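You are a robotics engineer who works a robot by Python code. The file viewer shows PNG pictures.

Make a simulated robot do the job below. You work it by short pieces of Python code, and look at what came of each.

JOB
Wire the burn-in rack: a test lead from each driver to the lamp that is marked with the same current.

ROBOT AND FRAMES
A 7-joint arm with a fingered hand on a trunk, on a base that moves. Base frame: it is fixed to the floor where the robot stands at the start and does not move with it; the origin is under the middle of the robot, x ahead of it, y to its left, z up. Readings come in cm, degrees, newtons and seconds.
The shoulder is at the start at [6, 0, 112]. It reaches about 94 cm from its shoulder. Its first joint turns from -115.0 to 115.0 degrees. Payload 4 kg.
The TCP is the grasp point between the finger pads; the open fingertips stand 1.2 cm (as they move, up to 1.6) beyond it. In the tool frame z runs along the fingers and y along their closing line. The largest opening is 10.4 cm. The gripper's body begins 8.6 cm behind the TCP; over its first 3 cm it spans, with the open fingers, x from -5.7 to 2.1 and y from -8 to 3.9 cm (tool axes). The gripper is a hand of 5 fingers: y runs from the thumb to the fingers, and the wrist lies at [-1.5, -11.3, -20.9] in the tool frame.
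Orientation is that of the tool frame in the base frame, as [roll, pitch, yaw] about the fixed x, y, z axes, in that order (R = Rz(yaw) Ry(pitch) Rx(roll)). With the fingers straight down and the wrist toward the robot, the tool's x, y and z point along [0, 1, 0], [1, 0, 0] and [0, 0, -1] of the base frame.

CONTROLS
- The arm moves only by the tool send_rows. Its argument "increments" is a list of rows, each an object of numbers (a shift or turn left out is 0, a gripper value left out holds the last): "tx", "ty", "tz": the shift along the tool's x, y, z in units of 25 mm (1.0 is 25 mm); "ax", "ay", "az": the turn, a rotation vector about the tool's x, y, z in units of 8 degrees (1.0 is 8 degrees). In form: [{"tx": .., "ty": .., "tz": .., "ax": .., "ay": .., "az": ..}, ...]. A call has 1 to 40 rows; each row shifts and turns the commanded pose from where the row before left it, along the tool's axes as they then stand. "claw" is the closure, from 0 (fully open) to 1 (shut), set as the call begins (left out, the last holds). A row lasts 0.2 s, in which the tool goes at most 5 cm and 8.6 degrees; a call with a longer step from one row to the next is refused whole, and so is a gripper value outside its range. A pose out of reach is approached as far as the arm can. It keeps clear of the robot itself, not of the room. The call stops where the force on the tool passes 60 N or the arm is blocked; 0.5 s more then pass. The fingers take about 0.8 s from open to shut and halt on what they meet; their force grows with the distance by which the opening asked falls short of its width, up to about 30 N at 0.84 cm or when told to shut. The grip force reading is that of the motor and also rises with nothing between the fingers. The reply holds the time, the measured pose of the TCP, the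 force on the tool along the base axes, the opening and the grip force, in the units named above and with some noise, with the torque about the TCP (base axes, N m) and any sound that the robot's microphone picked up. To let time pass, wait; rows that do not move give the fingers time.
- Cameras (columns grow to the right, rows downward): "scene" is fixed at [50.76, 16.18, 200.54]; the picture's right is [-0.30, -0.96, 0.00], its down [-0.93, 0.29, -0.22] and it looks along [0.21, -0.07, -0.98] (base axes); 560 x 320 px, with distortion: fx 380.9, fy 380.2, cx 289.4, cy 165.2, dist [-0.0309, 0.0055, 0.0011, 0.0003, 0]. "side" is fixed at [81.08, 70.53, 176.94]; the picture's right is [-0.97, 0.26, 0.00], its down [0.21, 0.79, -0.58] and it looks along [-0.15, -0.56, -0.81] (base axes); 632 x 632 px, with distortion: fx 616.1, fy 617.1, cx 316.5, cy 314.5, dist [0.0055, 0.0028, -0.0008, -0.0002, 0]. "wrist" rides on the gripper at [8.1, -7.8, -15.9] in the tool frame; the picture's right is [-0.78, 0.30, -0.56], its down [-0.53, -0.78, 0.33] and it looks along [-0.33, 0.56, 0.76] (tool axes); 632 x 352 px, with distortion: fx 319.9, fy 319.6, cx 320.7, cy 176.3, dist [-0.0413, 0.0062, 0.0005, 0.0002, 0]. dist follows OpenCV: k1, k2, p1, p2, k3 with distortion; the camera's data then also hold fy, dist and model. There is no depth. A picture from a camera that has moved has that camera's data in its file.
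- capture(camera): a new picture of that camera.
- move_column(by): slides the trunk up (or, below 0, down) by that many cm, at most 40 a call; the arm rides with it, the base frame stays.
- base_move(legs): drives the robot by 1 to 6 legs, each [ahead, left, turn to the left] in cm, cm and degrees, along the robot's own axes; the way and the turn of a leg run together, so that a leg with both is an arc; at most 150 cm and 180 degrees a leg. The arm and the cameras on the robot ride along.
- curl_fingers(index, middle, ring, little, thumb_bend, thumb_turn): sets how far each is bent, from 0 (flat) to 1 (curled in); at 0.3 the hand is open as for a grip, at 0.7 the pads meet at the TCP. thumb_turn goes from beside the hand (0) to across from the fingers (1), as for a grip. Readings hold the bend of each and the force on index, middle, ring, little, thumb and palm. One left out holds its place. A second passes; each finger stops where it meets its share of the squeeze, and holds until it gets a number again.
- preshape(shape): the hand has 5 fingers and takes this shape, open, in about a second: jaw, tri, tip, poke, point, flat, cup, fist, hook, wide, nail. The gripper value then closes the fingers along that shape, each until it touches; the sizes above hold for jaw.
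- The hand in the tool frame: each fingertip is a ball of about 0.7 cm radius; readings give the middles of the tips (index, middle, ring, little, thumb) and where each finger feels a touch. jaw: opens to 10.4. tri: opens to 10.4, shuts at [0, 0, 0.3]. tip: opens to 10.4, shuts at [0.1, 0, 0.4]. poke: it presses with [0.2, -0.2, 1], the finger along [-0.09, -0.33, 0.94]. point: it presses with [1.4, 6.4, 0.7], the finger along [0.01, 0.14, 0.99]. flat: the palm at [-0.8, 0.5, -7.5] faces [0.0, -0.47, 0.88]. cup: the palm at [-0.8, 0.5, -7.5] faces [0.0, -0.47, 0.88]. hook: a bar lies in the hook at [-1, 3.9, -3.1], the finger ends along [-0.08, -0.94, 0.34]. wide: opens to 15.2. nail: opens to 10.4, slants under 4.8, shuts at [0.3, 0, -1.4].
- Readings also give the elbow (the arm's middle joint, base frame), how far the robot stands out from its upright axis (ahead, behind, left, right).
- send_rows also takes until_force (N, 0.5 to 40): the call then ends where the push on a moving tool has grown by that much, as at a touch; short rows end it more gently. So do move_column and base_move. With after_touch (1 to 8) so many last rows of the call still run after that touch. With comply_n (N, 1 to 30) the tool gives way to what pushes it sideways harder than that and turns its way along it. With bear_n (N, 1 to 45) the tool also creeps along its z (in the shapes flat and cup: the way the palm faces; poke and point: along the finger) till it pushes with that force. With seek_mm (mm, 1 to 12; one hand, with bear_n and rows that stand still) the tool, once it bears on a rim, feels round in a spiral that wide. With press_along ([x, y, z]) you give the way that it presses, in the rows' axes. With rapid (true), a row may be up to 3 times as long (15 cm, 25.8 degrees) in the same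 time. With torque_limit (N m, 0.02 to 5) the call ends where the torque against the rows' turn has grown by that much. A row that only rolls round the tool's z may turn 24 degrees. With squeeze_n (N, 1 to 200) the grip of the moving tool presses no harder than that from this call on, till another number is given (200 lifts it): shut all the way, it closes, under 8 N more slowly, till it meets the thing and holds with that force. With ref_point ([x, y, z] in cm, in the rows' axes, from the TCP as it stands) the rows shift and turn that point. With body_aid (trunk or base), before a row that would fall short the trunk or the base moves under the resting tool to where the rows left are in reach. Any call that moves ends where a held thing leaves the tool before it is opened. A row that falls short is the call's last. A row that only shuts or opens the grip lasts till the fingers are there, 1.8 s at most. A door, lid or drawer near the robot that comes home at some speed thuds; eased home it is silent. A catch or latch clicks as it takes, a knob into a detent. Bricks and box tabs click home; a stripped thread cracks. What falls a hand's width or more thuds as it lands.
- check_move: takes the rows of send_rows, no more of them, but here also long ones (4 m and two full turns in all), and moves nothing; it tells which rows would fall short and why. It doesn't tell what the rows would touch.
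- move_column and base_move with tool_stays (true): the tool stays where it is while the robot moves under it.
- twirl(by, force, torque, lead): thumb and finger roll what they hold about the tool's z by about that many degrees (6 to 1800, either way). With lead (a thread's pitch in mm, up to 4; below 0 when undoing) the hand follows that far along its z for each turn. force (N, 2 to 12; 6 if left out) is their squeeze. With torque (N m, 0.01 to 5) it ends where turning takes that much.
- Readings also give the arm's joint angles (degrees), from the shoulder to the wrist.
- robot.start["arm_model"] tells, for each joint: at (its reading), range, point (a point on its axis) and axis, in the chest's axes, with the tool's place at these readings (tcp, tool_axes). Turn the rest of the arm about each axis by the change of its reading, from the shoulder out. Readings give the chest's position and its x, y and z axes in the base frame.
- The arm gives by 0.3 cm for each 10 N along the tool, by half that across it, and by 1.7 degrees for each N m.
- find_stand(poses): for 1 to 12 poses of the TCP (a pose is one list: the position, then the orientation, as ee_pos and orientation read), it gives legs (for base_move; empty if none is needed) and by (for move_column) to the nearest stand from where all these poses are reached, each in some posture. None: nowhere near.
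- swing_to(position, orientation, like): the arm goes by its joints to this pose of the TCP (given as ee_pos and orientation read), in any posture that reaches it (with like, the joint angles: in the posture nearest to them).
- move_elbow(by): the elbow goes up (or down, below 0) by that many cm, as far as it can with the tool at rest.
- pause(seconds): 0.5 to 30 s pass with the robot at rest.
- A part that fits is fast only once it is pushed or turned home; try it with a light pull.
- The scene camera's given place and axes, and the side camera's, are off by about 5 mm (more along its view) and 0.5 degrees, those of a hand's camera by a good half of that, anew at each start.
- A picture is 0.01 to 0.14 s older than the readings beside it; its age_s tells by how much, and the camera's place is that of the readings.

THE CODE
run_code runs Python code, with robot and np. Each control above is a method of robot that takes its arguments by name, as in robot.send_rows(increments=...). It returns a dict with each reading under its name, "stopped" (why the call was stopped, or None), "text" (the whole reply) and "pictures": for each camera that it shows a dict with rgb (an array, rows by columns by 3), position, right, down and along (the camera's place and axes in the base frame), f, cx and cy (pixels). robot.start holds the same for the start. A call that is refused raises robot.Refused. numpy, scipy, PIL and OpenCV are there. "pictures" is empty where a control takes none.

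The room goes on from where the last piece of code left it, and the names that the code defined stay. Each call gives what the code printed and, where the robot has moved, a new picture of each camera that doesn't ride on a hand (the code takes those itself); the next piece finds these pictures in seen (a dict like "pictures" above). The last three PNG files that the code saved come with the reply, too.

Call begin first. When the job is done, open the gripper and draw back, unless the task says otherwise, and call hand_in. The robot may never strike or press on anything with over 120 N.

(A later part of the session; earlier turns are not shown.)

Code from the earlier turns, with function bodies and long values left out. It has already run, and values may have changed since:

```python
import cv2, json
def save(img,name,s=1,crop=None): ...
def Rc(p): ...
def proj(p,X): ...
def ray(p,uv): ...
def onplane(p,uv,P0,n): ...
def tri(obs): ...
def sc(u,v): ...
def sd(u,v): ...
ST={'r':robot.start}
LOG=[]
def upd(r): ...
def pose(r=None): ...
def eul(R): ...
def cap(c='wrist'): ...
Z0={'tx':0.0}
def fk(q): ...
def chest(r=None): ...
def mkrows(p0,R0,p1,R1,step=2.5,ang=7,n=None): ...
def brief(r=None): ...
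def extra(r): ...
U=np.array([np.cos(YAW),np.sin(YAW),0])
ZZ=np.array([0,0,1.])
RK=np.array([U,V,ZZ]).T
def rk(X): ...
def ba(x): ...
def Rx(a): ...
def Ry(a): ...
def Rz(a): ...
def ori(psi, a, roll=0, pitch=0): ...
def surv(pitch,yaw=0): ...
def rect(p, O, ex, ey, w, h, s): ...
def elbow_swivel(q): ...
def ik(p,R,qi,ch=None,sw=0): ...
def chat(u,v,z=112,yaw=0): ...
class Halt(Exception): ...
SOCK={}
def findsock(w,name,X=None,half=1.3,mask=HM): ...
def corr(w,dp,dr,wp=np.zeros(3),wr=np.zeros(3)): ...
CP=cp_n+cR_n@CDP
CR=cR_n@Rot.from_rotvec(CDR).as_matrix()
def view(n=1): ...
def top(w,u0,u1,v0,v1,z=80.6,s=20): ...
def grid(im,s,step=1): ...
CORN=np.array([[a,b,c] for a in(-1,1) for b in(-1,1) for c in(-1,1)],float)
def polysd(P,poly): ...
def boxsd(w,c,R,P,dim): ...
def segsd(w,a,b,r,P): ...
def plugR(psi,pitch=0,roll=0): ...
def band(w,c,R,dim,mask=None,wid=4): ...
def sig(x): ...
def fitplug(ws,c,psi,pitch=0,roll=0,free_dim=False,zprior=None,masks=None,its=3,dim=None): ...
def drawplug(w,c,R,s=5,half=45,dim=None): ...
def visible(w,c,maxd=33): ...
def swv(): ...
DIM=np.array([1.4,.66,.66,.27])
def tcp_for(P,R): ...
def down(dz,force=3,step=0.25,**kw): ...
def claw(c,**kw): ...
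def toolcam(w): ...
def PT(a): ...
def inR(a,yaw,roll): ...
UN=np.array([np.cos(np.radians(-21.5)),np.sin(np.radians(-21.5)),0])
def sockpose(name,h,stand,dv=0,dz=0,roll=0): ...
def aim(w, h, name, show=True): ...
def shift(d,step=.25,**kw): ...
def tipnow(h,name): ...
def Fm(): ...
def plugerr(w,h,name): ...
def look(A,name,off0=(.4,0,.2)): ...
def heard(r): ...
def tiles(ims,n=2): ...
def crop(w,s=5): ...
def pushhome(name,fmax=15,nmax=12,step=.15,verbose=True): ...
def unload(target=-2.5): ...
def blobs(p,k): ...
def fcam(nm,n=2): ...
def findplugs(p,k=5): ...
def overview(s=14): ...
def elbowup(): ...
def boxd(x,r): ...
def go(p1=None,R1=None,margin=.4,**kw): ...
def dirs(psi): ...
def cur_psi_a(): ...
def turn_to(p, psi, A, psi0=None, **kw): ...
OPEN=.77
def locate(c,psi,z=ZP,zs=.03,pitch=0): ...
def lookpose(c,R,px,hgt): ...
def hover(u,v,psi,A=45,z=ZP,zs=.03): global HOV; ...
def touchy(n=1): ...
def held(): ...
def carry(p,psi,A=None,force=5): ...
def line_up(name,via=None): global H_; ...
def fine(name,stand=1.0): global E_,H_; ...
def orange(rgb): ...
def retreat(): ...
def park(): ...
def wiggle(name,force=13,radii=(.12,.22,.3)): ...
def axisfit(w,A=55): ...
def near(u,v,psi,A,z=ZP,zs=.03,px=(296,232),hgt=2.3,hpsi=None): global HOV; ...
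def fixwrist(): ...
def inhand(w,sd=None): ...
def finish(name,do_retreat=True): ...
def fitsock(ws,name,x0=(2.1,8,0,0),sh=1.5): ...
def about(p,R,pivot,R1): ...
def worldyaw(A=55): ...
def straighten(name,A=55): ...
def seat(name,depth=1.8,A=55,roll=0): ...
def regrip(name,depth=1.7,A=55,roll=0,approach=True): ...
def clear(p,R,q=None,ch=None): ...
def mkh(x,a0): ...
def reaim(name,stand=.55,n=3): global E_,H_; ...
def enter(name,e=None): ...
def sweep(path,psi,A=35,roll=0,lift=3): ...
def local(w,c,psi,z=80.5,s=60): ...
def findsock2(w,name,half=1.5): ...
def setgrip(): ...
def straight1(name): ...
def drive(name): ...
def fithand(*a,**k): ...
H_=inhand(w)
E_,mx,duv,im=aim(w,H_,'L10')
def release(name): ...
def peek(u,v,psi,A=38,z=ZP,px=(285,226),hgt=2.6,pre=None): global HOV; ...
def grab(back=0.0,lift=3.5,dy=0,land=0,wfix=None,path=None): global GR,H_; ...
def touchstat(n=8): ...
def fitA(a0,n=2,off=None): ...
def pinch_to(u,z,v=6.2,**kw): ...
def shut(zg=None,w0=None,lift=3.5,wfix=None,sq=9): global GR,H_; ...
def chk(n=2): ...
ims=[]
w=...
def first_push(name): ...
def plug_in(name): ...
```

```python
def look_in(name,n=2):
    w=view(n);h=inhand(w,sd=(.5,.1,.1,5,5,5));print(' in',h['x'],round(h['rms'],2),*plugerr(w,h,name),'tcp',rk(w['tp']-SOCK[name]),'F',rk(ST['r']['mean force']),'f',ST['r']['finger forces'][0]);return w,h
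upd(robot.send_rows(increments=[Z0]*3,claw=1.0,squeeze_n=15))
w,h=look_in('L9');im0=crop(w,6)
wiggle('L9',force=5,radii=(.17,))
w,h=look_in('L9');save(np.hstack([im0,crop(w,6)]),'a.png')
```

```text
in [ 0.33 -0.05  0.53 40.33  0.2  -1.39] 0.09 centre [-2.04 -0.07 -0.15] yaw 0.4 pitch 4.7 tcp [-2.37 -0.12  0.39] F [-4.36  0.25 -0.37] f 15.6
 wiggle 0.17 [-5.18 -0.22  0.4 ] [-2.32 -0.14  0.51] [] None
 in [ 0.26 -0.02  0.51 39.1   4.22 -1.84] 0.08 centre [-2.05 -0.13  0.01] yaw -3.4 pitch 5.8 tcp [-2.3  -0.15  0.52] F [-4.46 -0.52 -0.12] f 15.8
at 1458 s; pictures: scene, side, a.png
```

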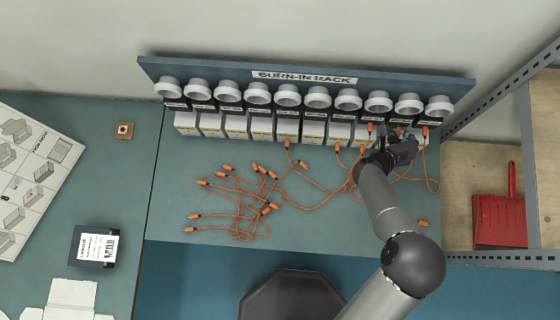

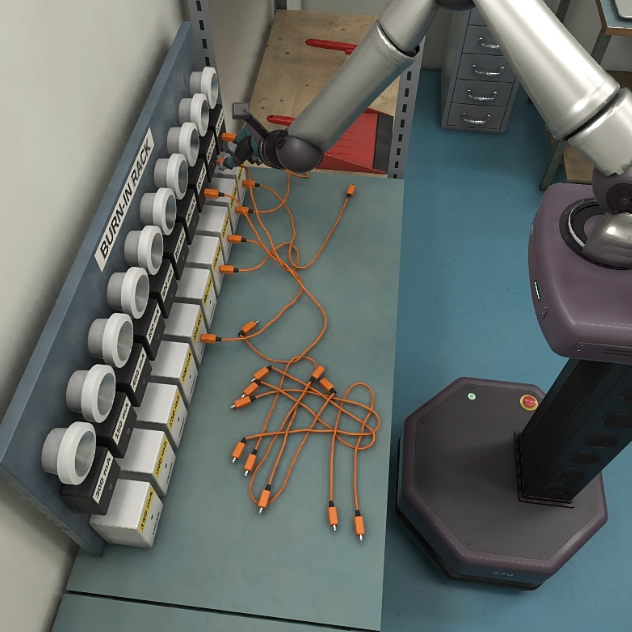

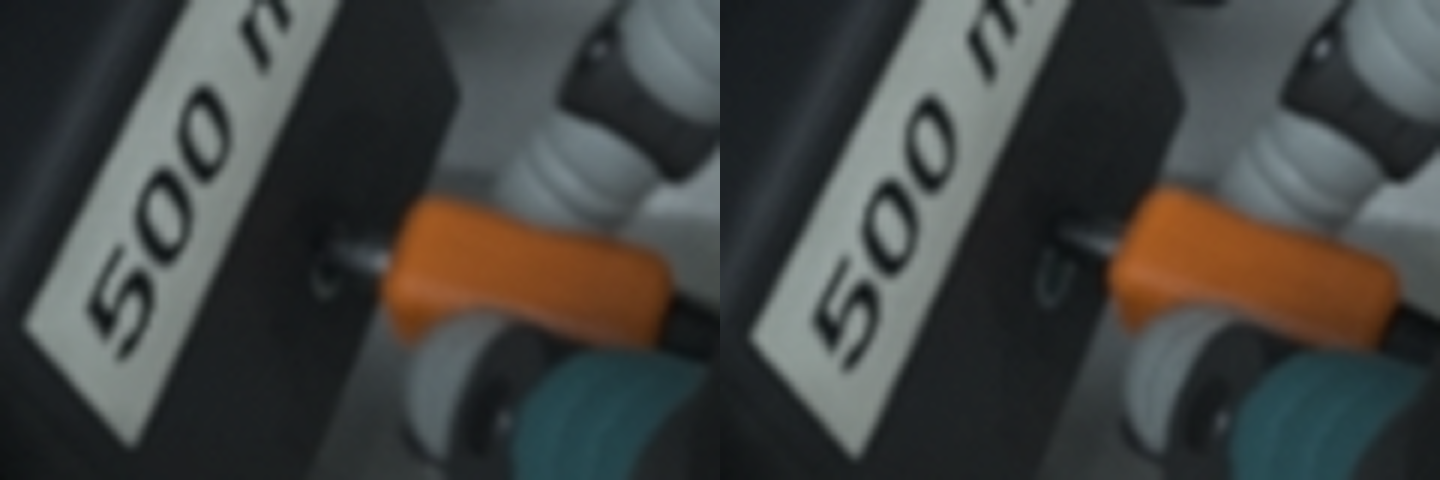

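```python
print({k:np.round(rk(v),2).tolist() for k,v in SOCK.items()})
def aim(w,h,name,show=True):
    uv,mx,uvp=findsock2(w,name)
    tc=toolcam(w)
    St=(SOCK[name]-w['tp'])@w['tR']
    St2=(SOCK[name]-w['position'])@Rc(w).T@CR.T+CP
    St=(St+St2)/2
    if mx>.7:
        d=ray(tc,uv);Wm=np.diag(1/np.array([.25,.18,.07]))@RK.T@w['tR']
        a=Wm@d;b=Wm@(St-CP);St=CP+d*(a@b)/(a@a)
    e=w['tR']@(St-h['tip'])
    im=None
    if show:
        s=6;c0=np.array([285,228]);hw=np.array([55,35])
        im=cv2.resize(w['rgb'][c0[1]-hw[1]:c0[1]+hw[1],c0[0]-hw[0]:c0[0]+hw[0]],None,fx=s,fy=s,interpolation=cv2.INTER_CUBIC)
        if name[0]=='L': im=(255*(im/255.)**.6).astype(np.uint8)
        T=lambda q:tuple(int(k) for k in((np.array(q)-c0+hw+.5)*s-.5).round())
        cv2.circle(im,T(uv),3,(255,0,0),-1);cv2.circle(im,T(uvp),3,(0,0,255),1)
        a,b=proj(tc,[h['tip'],h['tip']+w['tR'].T@UN*(e@UN)])
        cv2.circle(im,T(a),3,(255,0,255),-1);cv2.circle(im,T(b),4,(0,255,0),1)
        q=proj(tc,h['c']+(CORN*DIM[:3])@h['R'].T)
        for i in range(8):
            for j in range(i):
                if np.abs(CORN[i]-CORN[j]).sum()==2: cv2.line(im,T(q[i]),T(q[j]),(0,255,0),1)
    return rk(e),mx,uv-uvp,im
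shift(-UN*1.0,step=.3)
SOCK['L9']=SOCK['L9']+U*.15
GR['A']=40;GR.pop('best',None)
try: fine('L9')
except Halt as e: print('HALT',e)
```

```text
{'D1': [76.87, 70.21, 84.68], 'L1': [79.86, 70.21, 96.68], 'D2': [76.88, 62.21, 84.68], 'L2': [79.87, 62.21, 96.68], 'D3': [76.9, 54.21, 84.68], 'L3': [79.89, 54.21, 96.68], 'D4': [76.91, 46.21, 84.68], 'L4': [79.9, 46.21, 96.68], 'D5': [76.93, 38.21, 84.68], 'L5': [79.92, 38.21, 96.68], 'D6': [76.94, 30.21, 84.68], 'L6': [79.93, 30.21, 96.68], 'D7': [76.96, 22.21, 84.68], 'L7': [79.95, 22.21, 96.68], 'D8': [76.97, 14.21, 84.68], 'L8': [79.96, 14.21, 96.68], 'D9': [76.99, 6.21, 84.68], 'L9': [79.98, 6.21, 96.68], 'D10': [77.0, -1.79, 84.68], 'L10': [79.99, -1.79, 96.68]}
 b [ 0.21 -0.07  0.55 40.95 -2.55 -5.16] 0.07
 c [ 0.23 -0.05  0.55 41.04 -1.87 -5.75] 0.08 aim [1.07 0.04 0.02] 0.91 [-0.02  0.88] F [-0.   -0.24 -0.11] t1461 p[73.26, -22.54, 97.25] o[180.0, -41.1, -24.1] F[-0.09, -0.22, -0.11] gap0.64 gf6.8 q[28, 58, 20, 90, 62, -43, 8] stop:None 17
at 1461 s; pictures: scene, side, a.png, w.png
```

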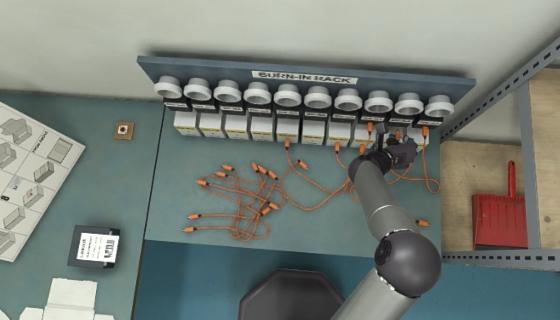

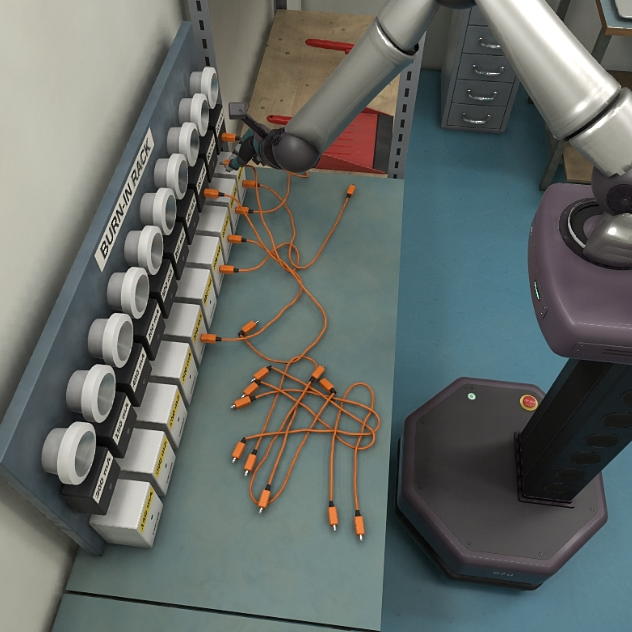

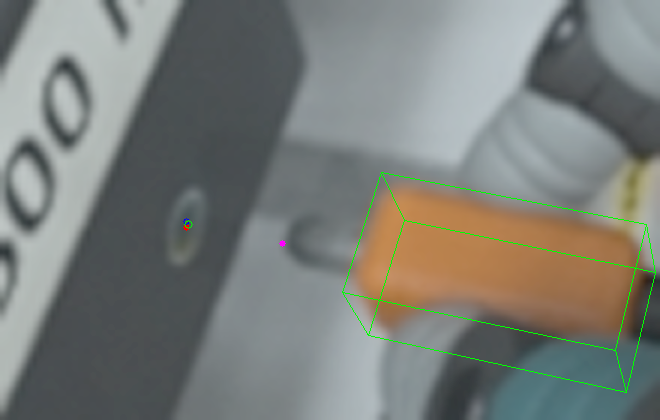

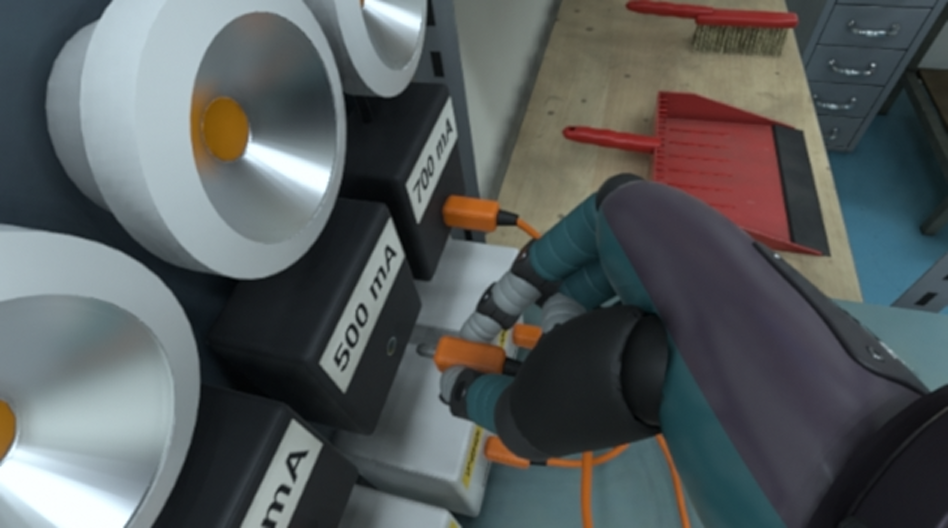

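```python
im0=reaim('L9')
depth,F=enter('L9')
w,h=look_in('L9',3)
g=lambda im:(255*(im/255.)**.55).astype(np.uint8)
save(np.hstack([im0,cv2.resize(g(crop(w,6)),(630,420))]),'a.png')
```

```text
reaim [ 0.58  0.04 -0.08] side -0.08 0.95
  reaim [ 0.57 -0.02  0.08] side 0.05 0.95
 enter depth 0.40 [ 0.49  0.03 -0.23] F [-2.74  0.05 -0.73] [] 
 in [ 0.13  0.01  0.54 44.83 -3.07 -2.01] 0.08 centre [-2.02 -0.06 -0.2 ] yaw 0.6 pitch -3.7 tcp [-2.16 -0.05  0.34] F [-2.9   0.56 -0.28] f 14.8
at 1467 s; pictures: scene, side, a.png
```

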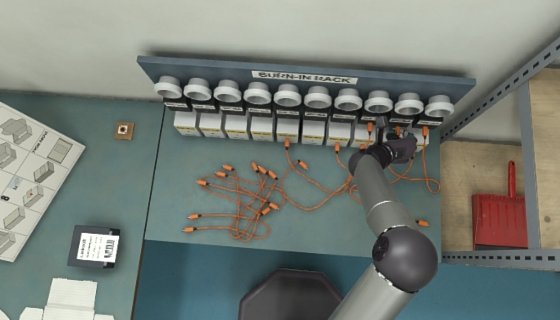

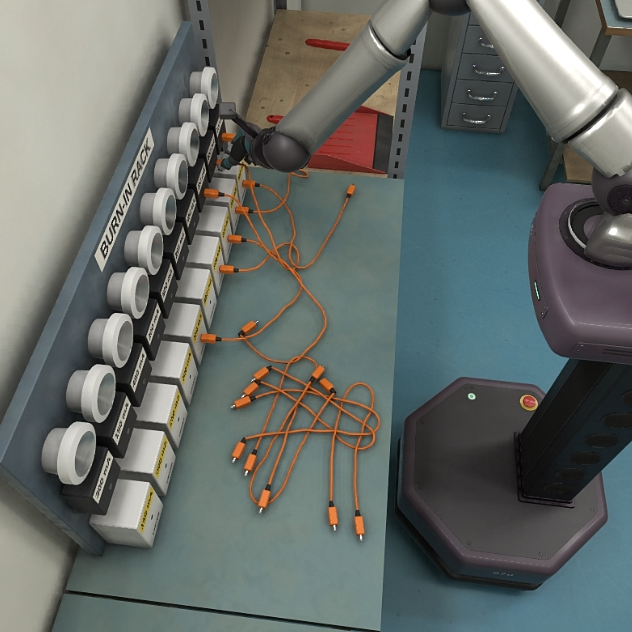

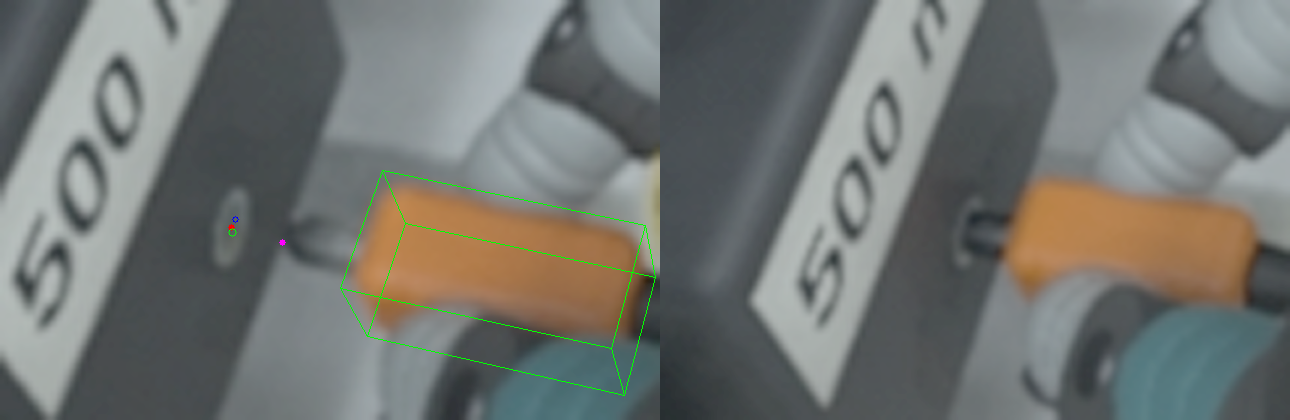

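```python
try:
    snap,F=pushhome('L9',fmax=8,nmax=7);w,h=look_in('L9')
    if drive('L9'): print('SNAP');release('L9')
    else: print('no snap')
except Halt as e: print('HALT',e)
```

```text
push [(-4.3, -0.1, -0.4, -2.09), (-6.0, -0.0, -0.7, -2.07), (-8.7, -0.4, 0.0, -1.93)]
 in [ 0.04 -0.    0.57 45.07 -3.49 -2.16] 0.09 centre [-1.88  0.01 -0.11] yaw 0.8 pitch -4.0 tcp [-1.93  0.01  0.46] F [-9.26 -0.73 -0.16] f 14.8
 wiggle 0.1 [-8.32  0.36  0.3 ] [-1.68 -0.08  0.3 ] [] None
   [ 0.06 -0.    0.57 42.08 -3.7  -1.49] 0.09 centre [-1.59 -0.08 -0.27] yaw 0.3 pitch 0.9 [-9.29  0.56  0.09] 23.1 [ 0.12 -1.14  0.34]
 wiggle 0.1 [-12.42  -0.4    0.1 ] [-1.38 -0.07  0.28] ['heard: snap'] None
   [-0.01 -0.01  0.53 40.02 -5.58 -0.77] 0.1 centre [-1.36 -0.05 -0.26] yaw 2.1 pitch 3.0 [-12.62  -0.4    0.15] 23.9 [-0.01 -1.06  0.29]
SNAP
at 1495 s; pictures: scene, side, b.png, c.png
```

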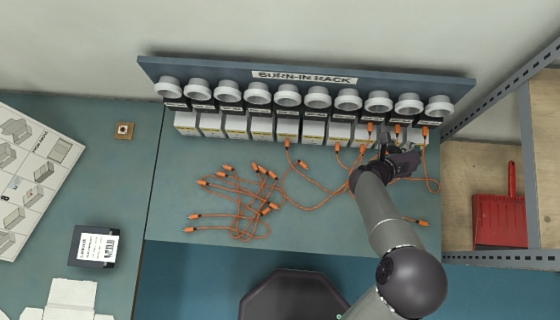

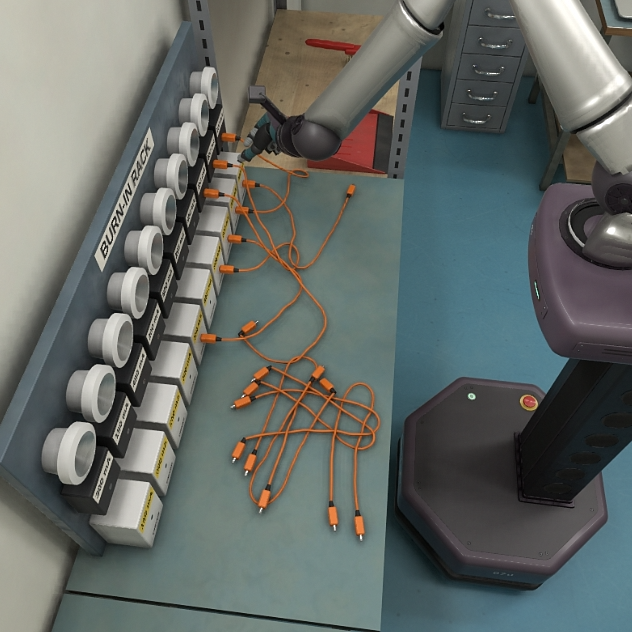

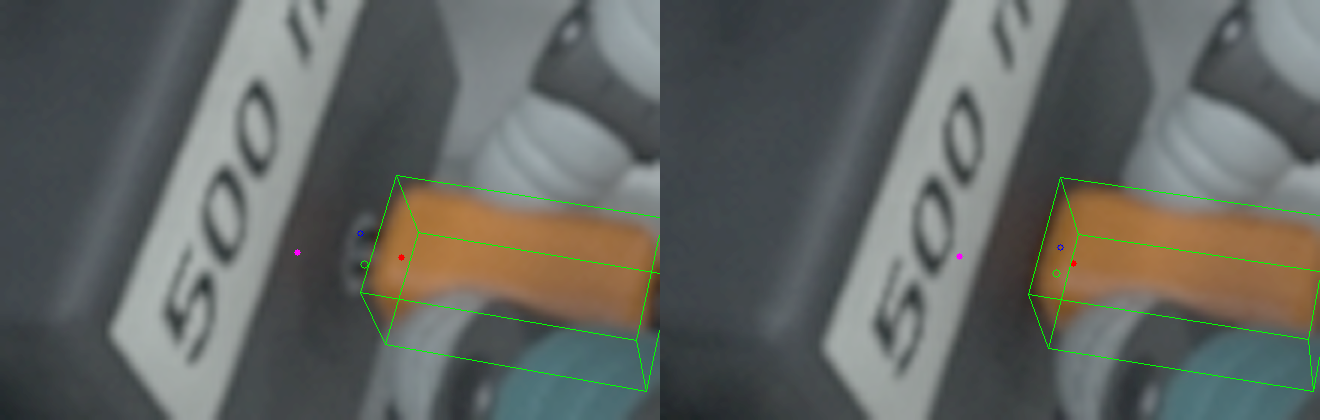

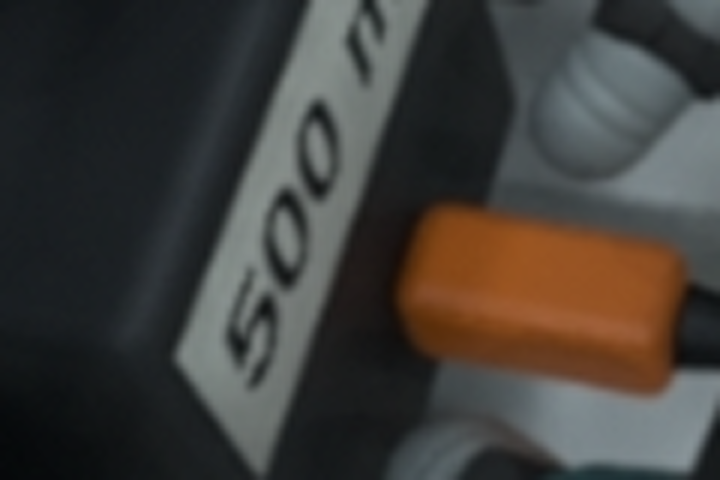

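```python
for l in LOG:
    if any('snap' in x for x in heard(l)):
        p=rk(l['ee_pos']);nm=min(SOCK,key=lambda k:np.linalg.norm(SOCK[k]-l['ee_pos']));print(round(l['t']),nm,rk(np.array(l['ee_pos'])-SOCK[nm]),l['orientation'])
for i in (1,2,3,4,5,6,7): SOCK['L%d'%i]=SOCK['L%d'%i]+U*.15-ZZ*.1
park();pl=overview();print(brief())
```

```text
237 D5 [-1.57 -0.18  0.17] [-179.6, -55.1, -21.6]
354 L8 [-1.63 -0.07  0.3 ] [179.3, -54.9, -21.0]
460 D10 [-1.76 -0.16  0.03] [179.6, -54.8, -21.5]
621 D9 [-1.83  0.1   0.  ] [-179.9, -55.1, -22.2]
911 D7 [-1.83 -0.29 -0.06] [179.8, -54.8, -21.9]
1037 D8 [-1.68 -0.29  0.06] [179.8, -55.1, -21.5]
1246 L10 [-1.27  0.1   0.23] [-180.0, -48.8, -26.0]
1484 L9 [-1.38 -0.07  0.28] [-179.7, -43.0, -25.3]
0:(46.3,66.7,102) 1:(50.4,65.8,102) 2:(61.5,64.4,80) 3:(64.7,58.7,80) 4:(67.0,56.9,76) 5:(68.0,48.1,30) 6:(67.0,45.4,54) 7:(54.0,43.0,-42) 8:(65.7,42.1,49) 9:(55.7,40.6,-109) 10:(76.8,35.8,-8) 11:(69.7,32.6,-127) 12:(76.7,19.2,-6) 13:(76.7,10.9,-9) 14:(53.9,-6.4,-101)
t1506 p[60.13, 23.22, 115.81] o[179.6, -25.1, -11.4] F[-0.3, -0.5, -0.1] gap2.72 gf0.0 q[-7, 9, 45, 123, 128, -73, -13] stop:None
at 1506 s; pictures: scene, side, ov.png
```

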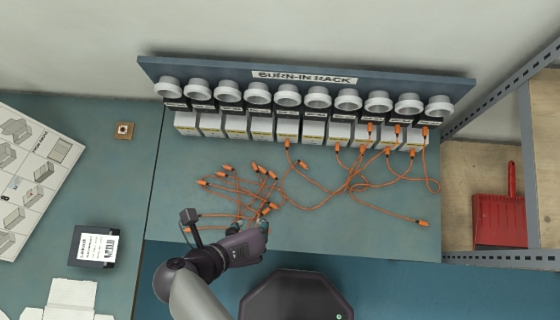

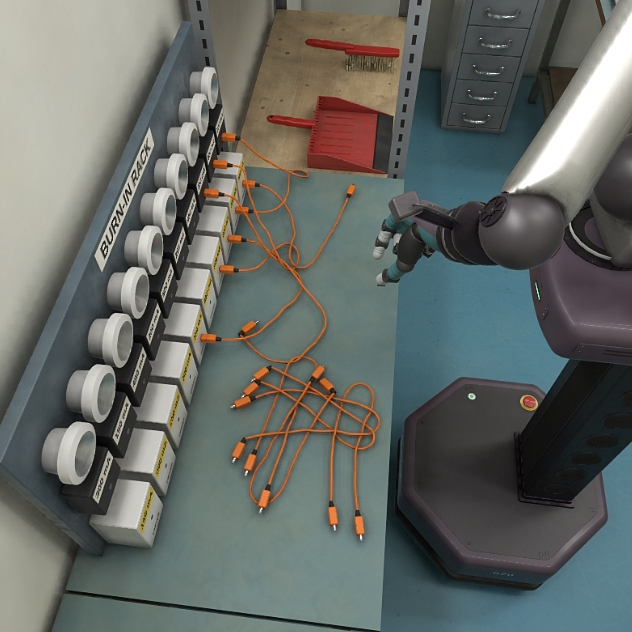

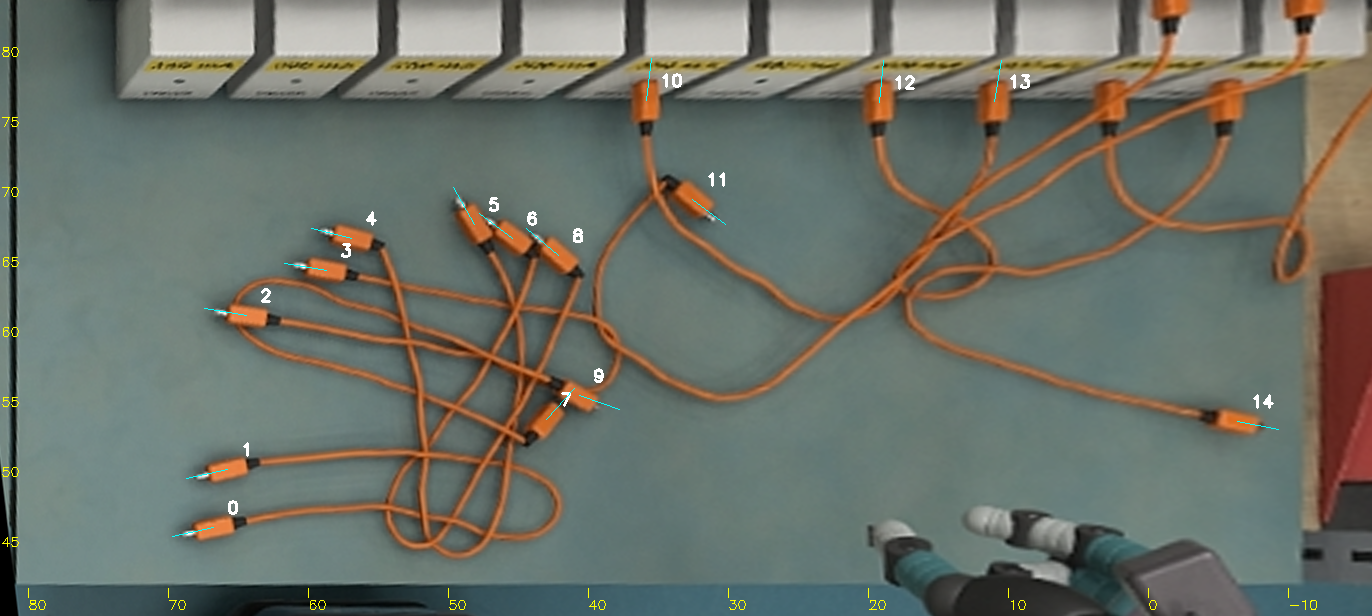

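```python
claw(OPEN)
try:
    x=peek(69.7,32.6,53,A=30,hgt=3.2,pre=[63,34,95])
except Halt as e: print('HALT',e)
```

```text
 peek [69.87 32.48 80.67 49.35 -1.95 -2.8 ] 0.11 [512] t1517 p[73.79, 4.63, 84.05] o[-179.7, -30.0, 30.9] F[-0.05, -0.16, 0.19] gap2.48 gf0.0 q[10, 66, 9, 108, 6, -40, 32] stop:None 9 (np.float64(6.167443930754766), 'table', 11)
at 1517 s; pictures: scene, side, a.png, w.png
```

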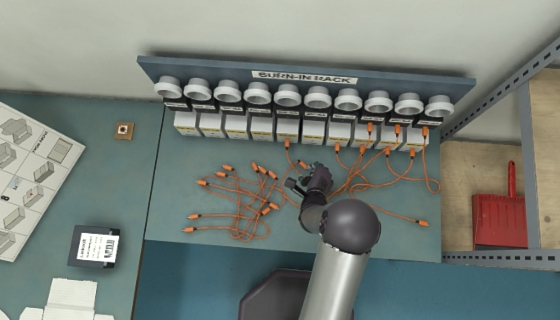

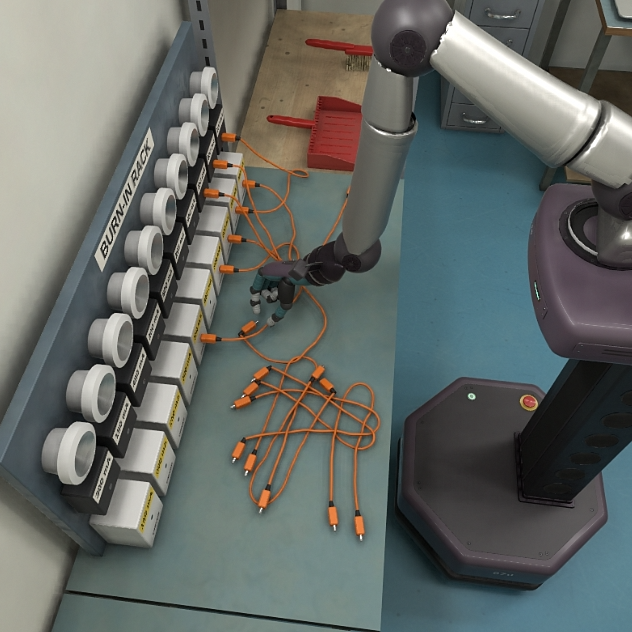

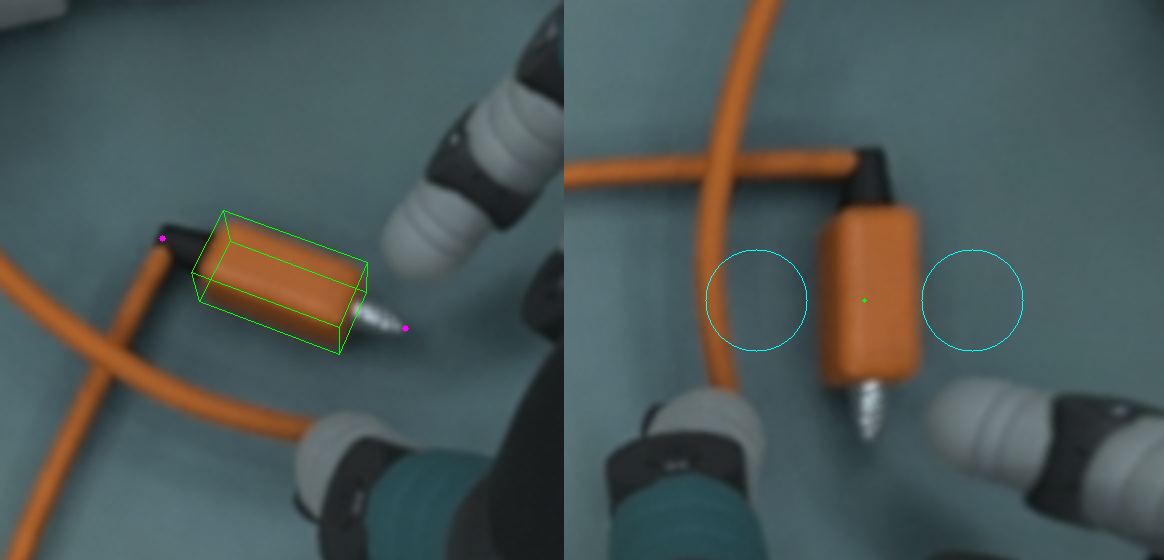

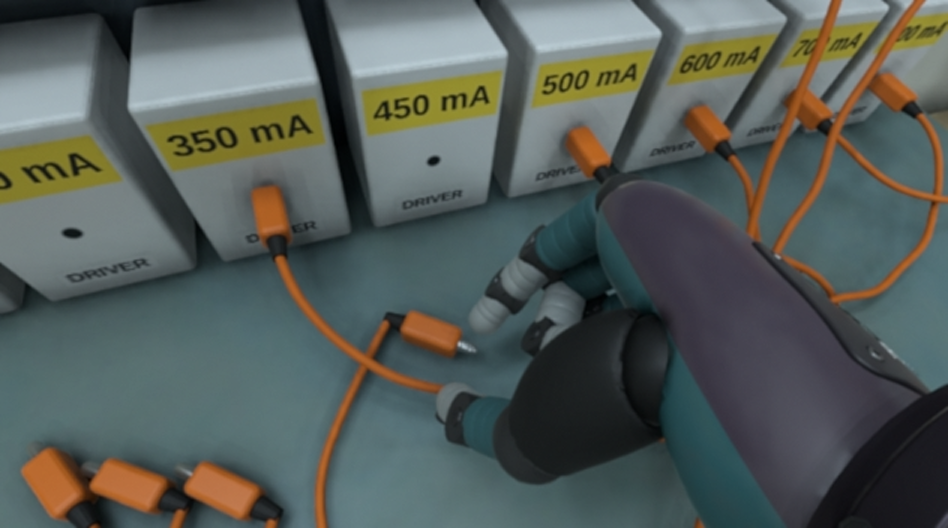

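```python
try:
    go(ba([64,30,92]),fix=False,quiet=True,until_force=5)
    go(ba([54,25,98]),fix=False,quiet=True,until_force=5)
    turn_to(ba([52,8,100]),-50,42,until_force=5)
    x=peek(53.9,-6.4,-97,A=42,hgt=2.6,pre=[52,-3,92])
except Halt as e: print('HALT',e)
print(brief())
```

```text
peek [  54.08   -6.32   80.66 -102.72   -1.85   -6.09] 0.15 [536] t1542 p[50.46, -23.64, 83.56] o[-179.9, -42.1, -118.6] F[0.34, 0.3, -0.19] gap2.48 gf0.0 q[26, 85, 12, 56, 126, -85, 29] stop:None 13 (np.float64(4.591641858503863), 'table', 8)
t1542 p[50.46, -23.64, 83.56] o[-179.9, -42.1, -118.6] F[0.34, 0.3, -0.19] gap2.48 gf0.0 q[26, 85, 12, 56, 126, -85, 29] stop:None
at 1542 s; pictures: scene, side, a.png, w.png
```

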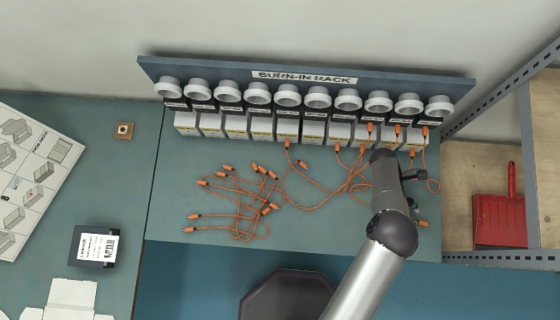

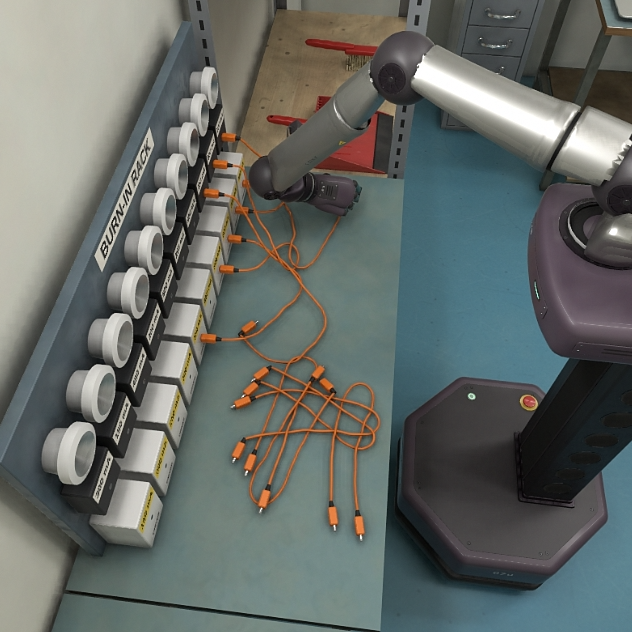

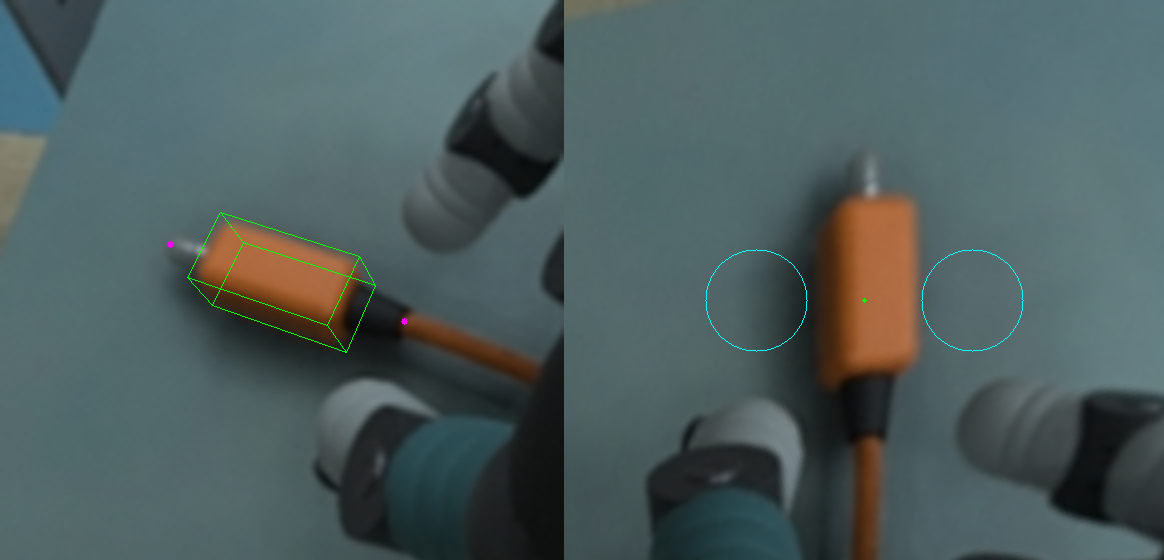

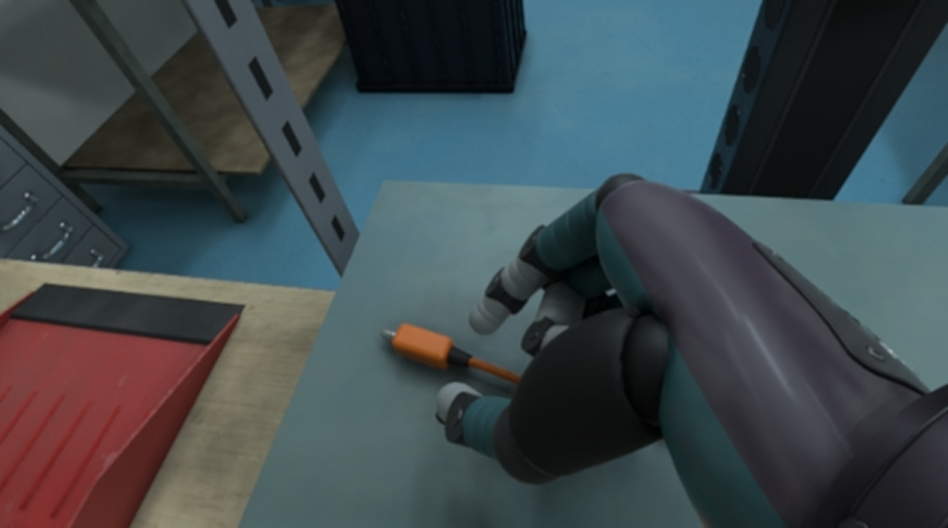

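```python
try:
    near(54.08,-6.32,-102.7,44,hpsi=-100)
    grab(back=.15)
    carry(ba([52,0,87]),-60);carry(ba([52,8,88]),-10);w,h=chk();save(w,'w.png',1.5);save(h['im'],'a.png')
except Halt as e: print('HALT',e)
print(brief())
```

```text
look [  54.11   -6.32   80.66 -102.87   -1.8    -4.88] 0.14 [538] F [-0.15  0.09 -0.01]
 look [  54.26   -6.35   80.66 -103.86   -3.94   -5.54] 0.14 [527] F [-0.07  0.05 -0.39]
t1545 p[50.22, -24.35, 83.16] o[-179.9, -44.1, -121.9] F[-0.05, 0.07, -0.39] gap2.48 gf0.1 q[26, 88, 12, 51, 127, -88, 29] stop:None 13 (np.float64(3.9185549501721226), 'table', 8)
 down z 81.23 [0.0, 0.0, 0.1, 0.0, 0.7, 0.1] [None, None, None, None, [-0.52, -2.04, 1.12]]
 shut 0.94 5.8 [5.4, 0.1, 0.1, 0.0, 6.4, 0.0] [[0.06, 0.63, 0.34], None, None, None, [-0.05, -0.84, 0.39]]
 held [ 0.52  0.02  0.65 44.32  0.7  -6.41] 0.09 w0 0.63 gf 5.6 gap 0.82 F [ 0.28 -0.34 -0.33] [0.09, 1.09, 0.42] [0.04, -1.14, 0.28]
  chk [51.9  7.9 88. ] [ 0.56 -0.01  0.66 41.88 -1.24 -1.17] 0.07 F [0.05 0.03 0.05] f 5.0 0.87 [0.04, 1.26, 0.36] [-0.04, -1.24, 0.33]
t1564 p[51.16, -11.71, 88.0] o[-180.0, -43.9, -31.6] F[0.06, 0.01, 0.05] gap0.87 gf5.8 q[15, 65, -3, 126, 35, -62, 69] stop:None
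at 1565 s; pictures: scene, side, b.png, w.png, a.png
```

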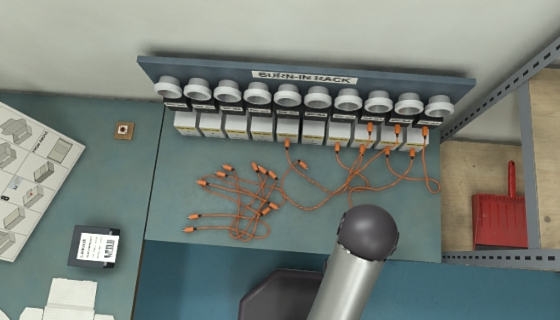

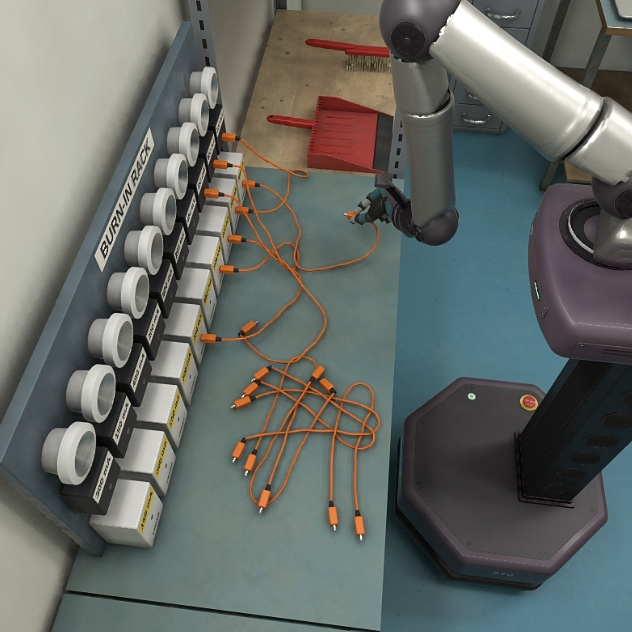

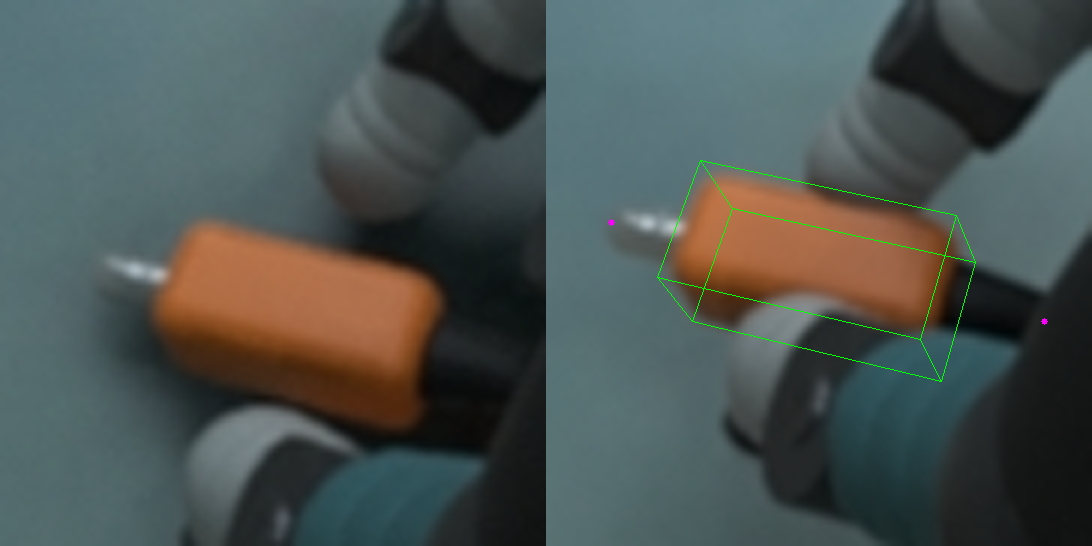

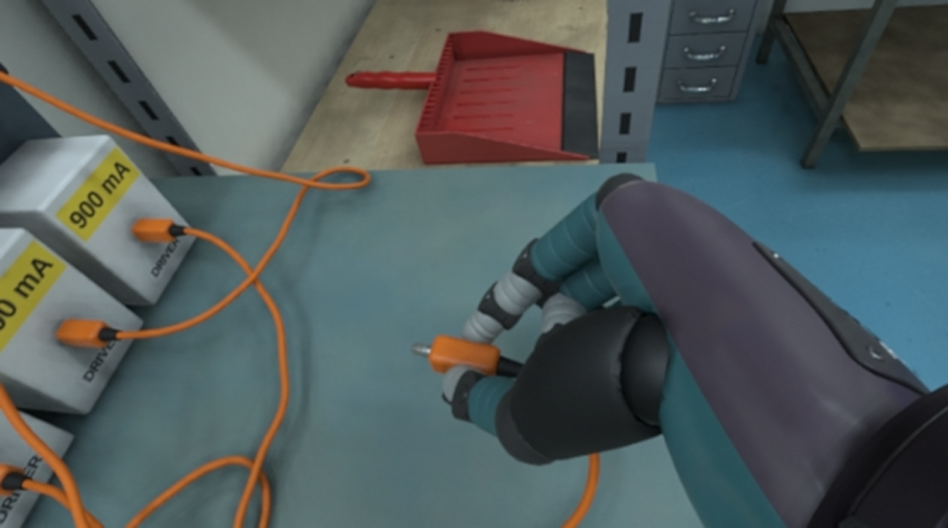

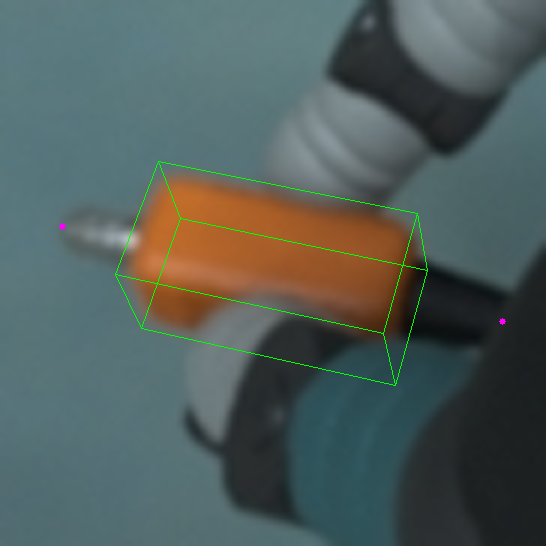

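```python
ims=[]
try:
    for p in ([56,17,91],[65,22.5,95],[73,22.2,97]):
        carry(ba(p),0);w,h=chk();ims.append(h['im'])
    save(np.hstack(ims),'b.png');save(w,'w.png',1.5)
    if h['rms']<.17 and abs(h['x'][3]-GR['A'])<9: GR['A']=h['x'][3];fine('L7')
except Halt as e: print('HALT',e)
```

```text
chk [56.  17.1 91. ] [ 0.58 -0.02  0.68 42.59 -0.81 -1.49] 0.08 F [ 0.07  0.03 -0.21] f 5.4 0.88 [0.1, 1.13, 0.37] [0.13, -1.15, 0.24]
  chk [65.  22.6 94.9] [  0.04  -0.51  -0.54  34.1   -8.72 -15.24] 0.22 F [ 0.36 -0.05 -0.25] f 5.3 0.88 [0.1, 1.13, 0.37] [0.13, -1.15, 0.24]
  chk [72.9 22.1 97. ] [ 0.57 -0.02  0.68 40.46 -1.9  -2.16] 0.09 F [-0.26 -0.45 -0.1 ] f 5.3 0.88 [0.1, 1.13, 0.37] [0.13, -1.15, 0.24]
 b [ 0.51 -0.05  0.65 40.65 -1.75 -2.24] 0.08
 c [ 0.51 -0.05  0.64 39.65 -1.64 -3.42] 0.08 aim [ 0.92  0.15 -0.01] 0.85 [0.51 1.46] F [ 0.05 -0.26  0.  ] t1583 p[78.94, -7.62, 97.31] o[179.9, -40.5, -23.4] F[-0.05, -0.26, 0.0] gap0.88 gf6.0 q[-1, 55, 6, 94, 82, -45, 13] stop:None 5
at 1583 s; pictures: scene, side, b.png, a.png, w.png
```

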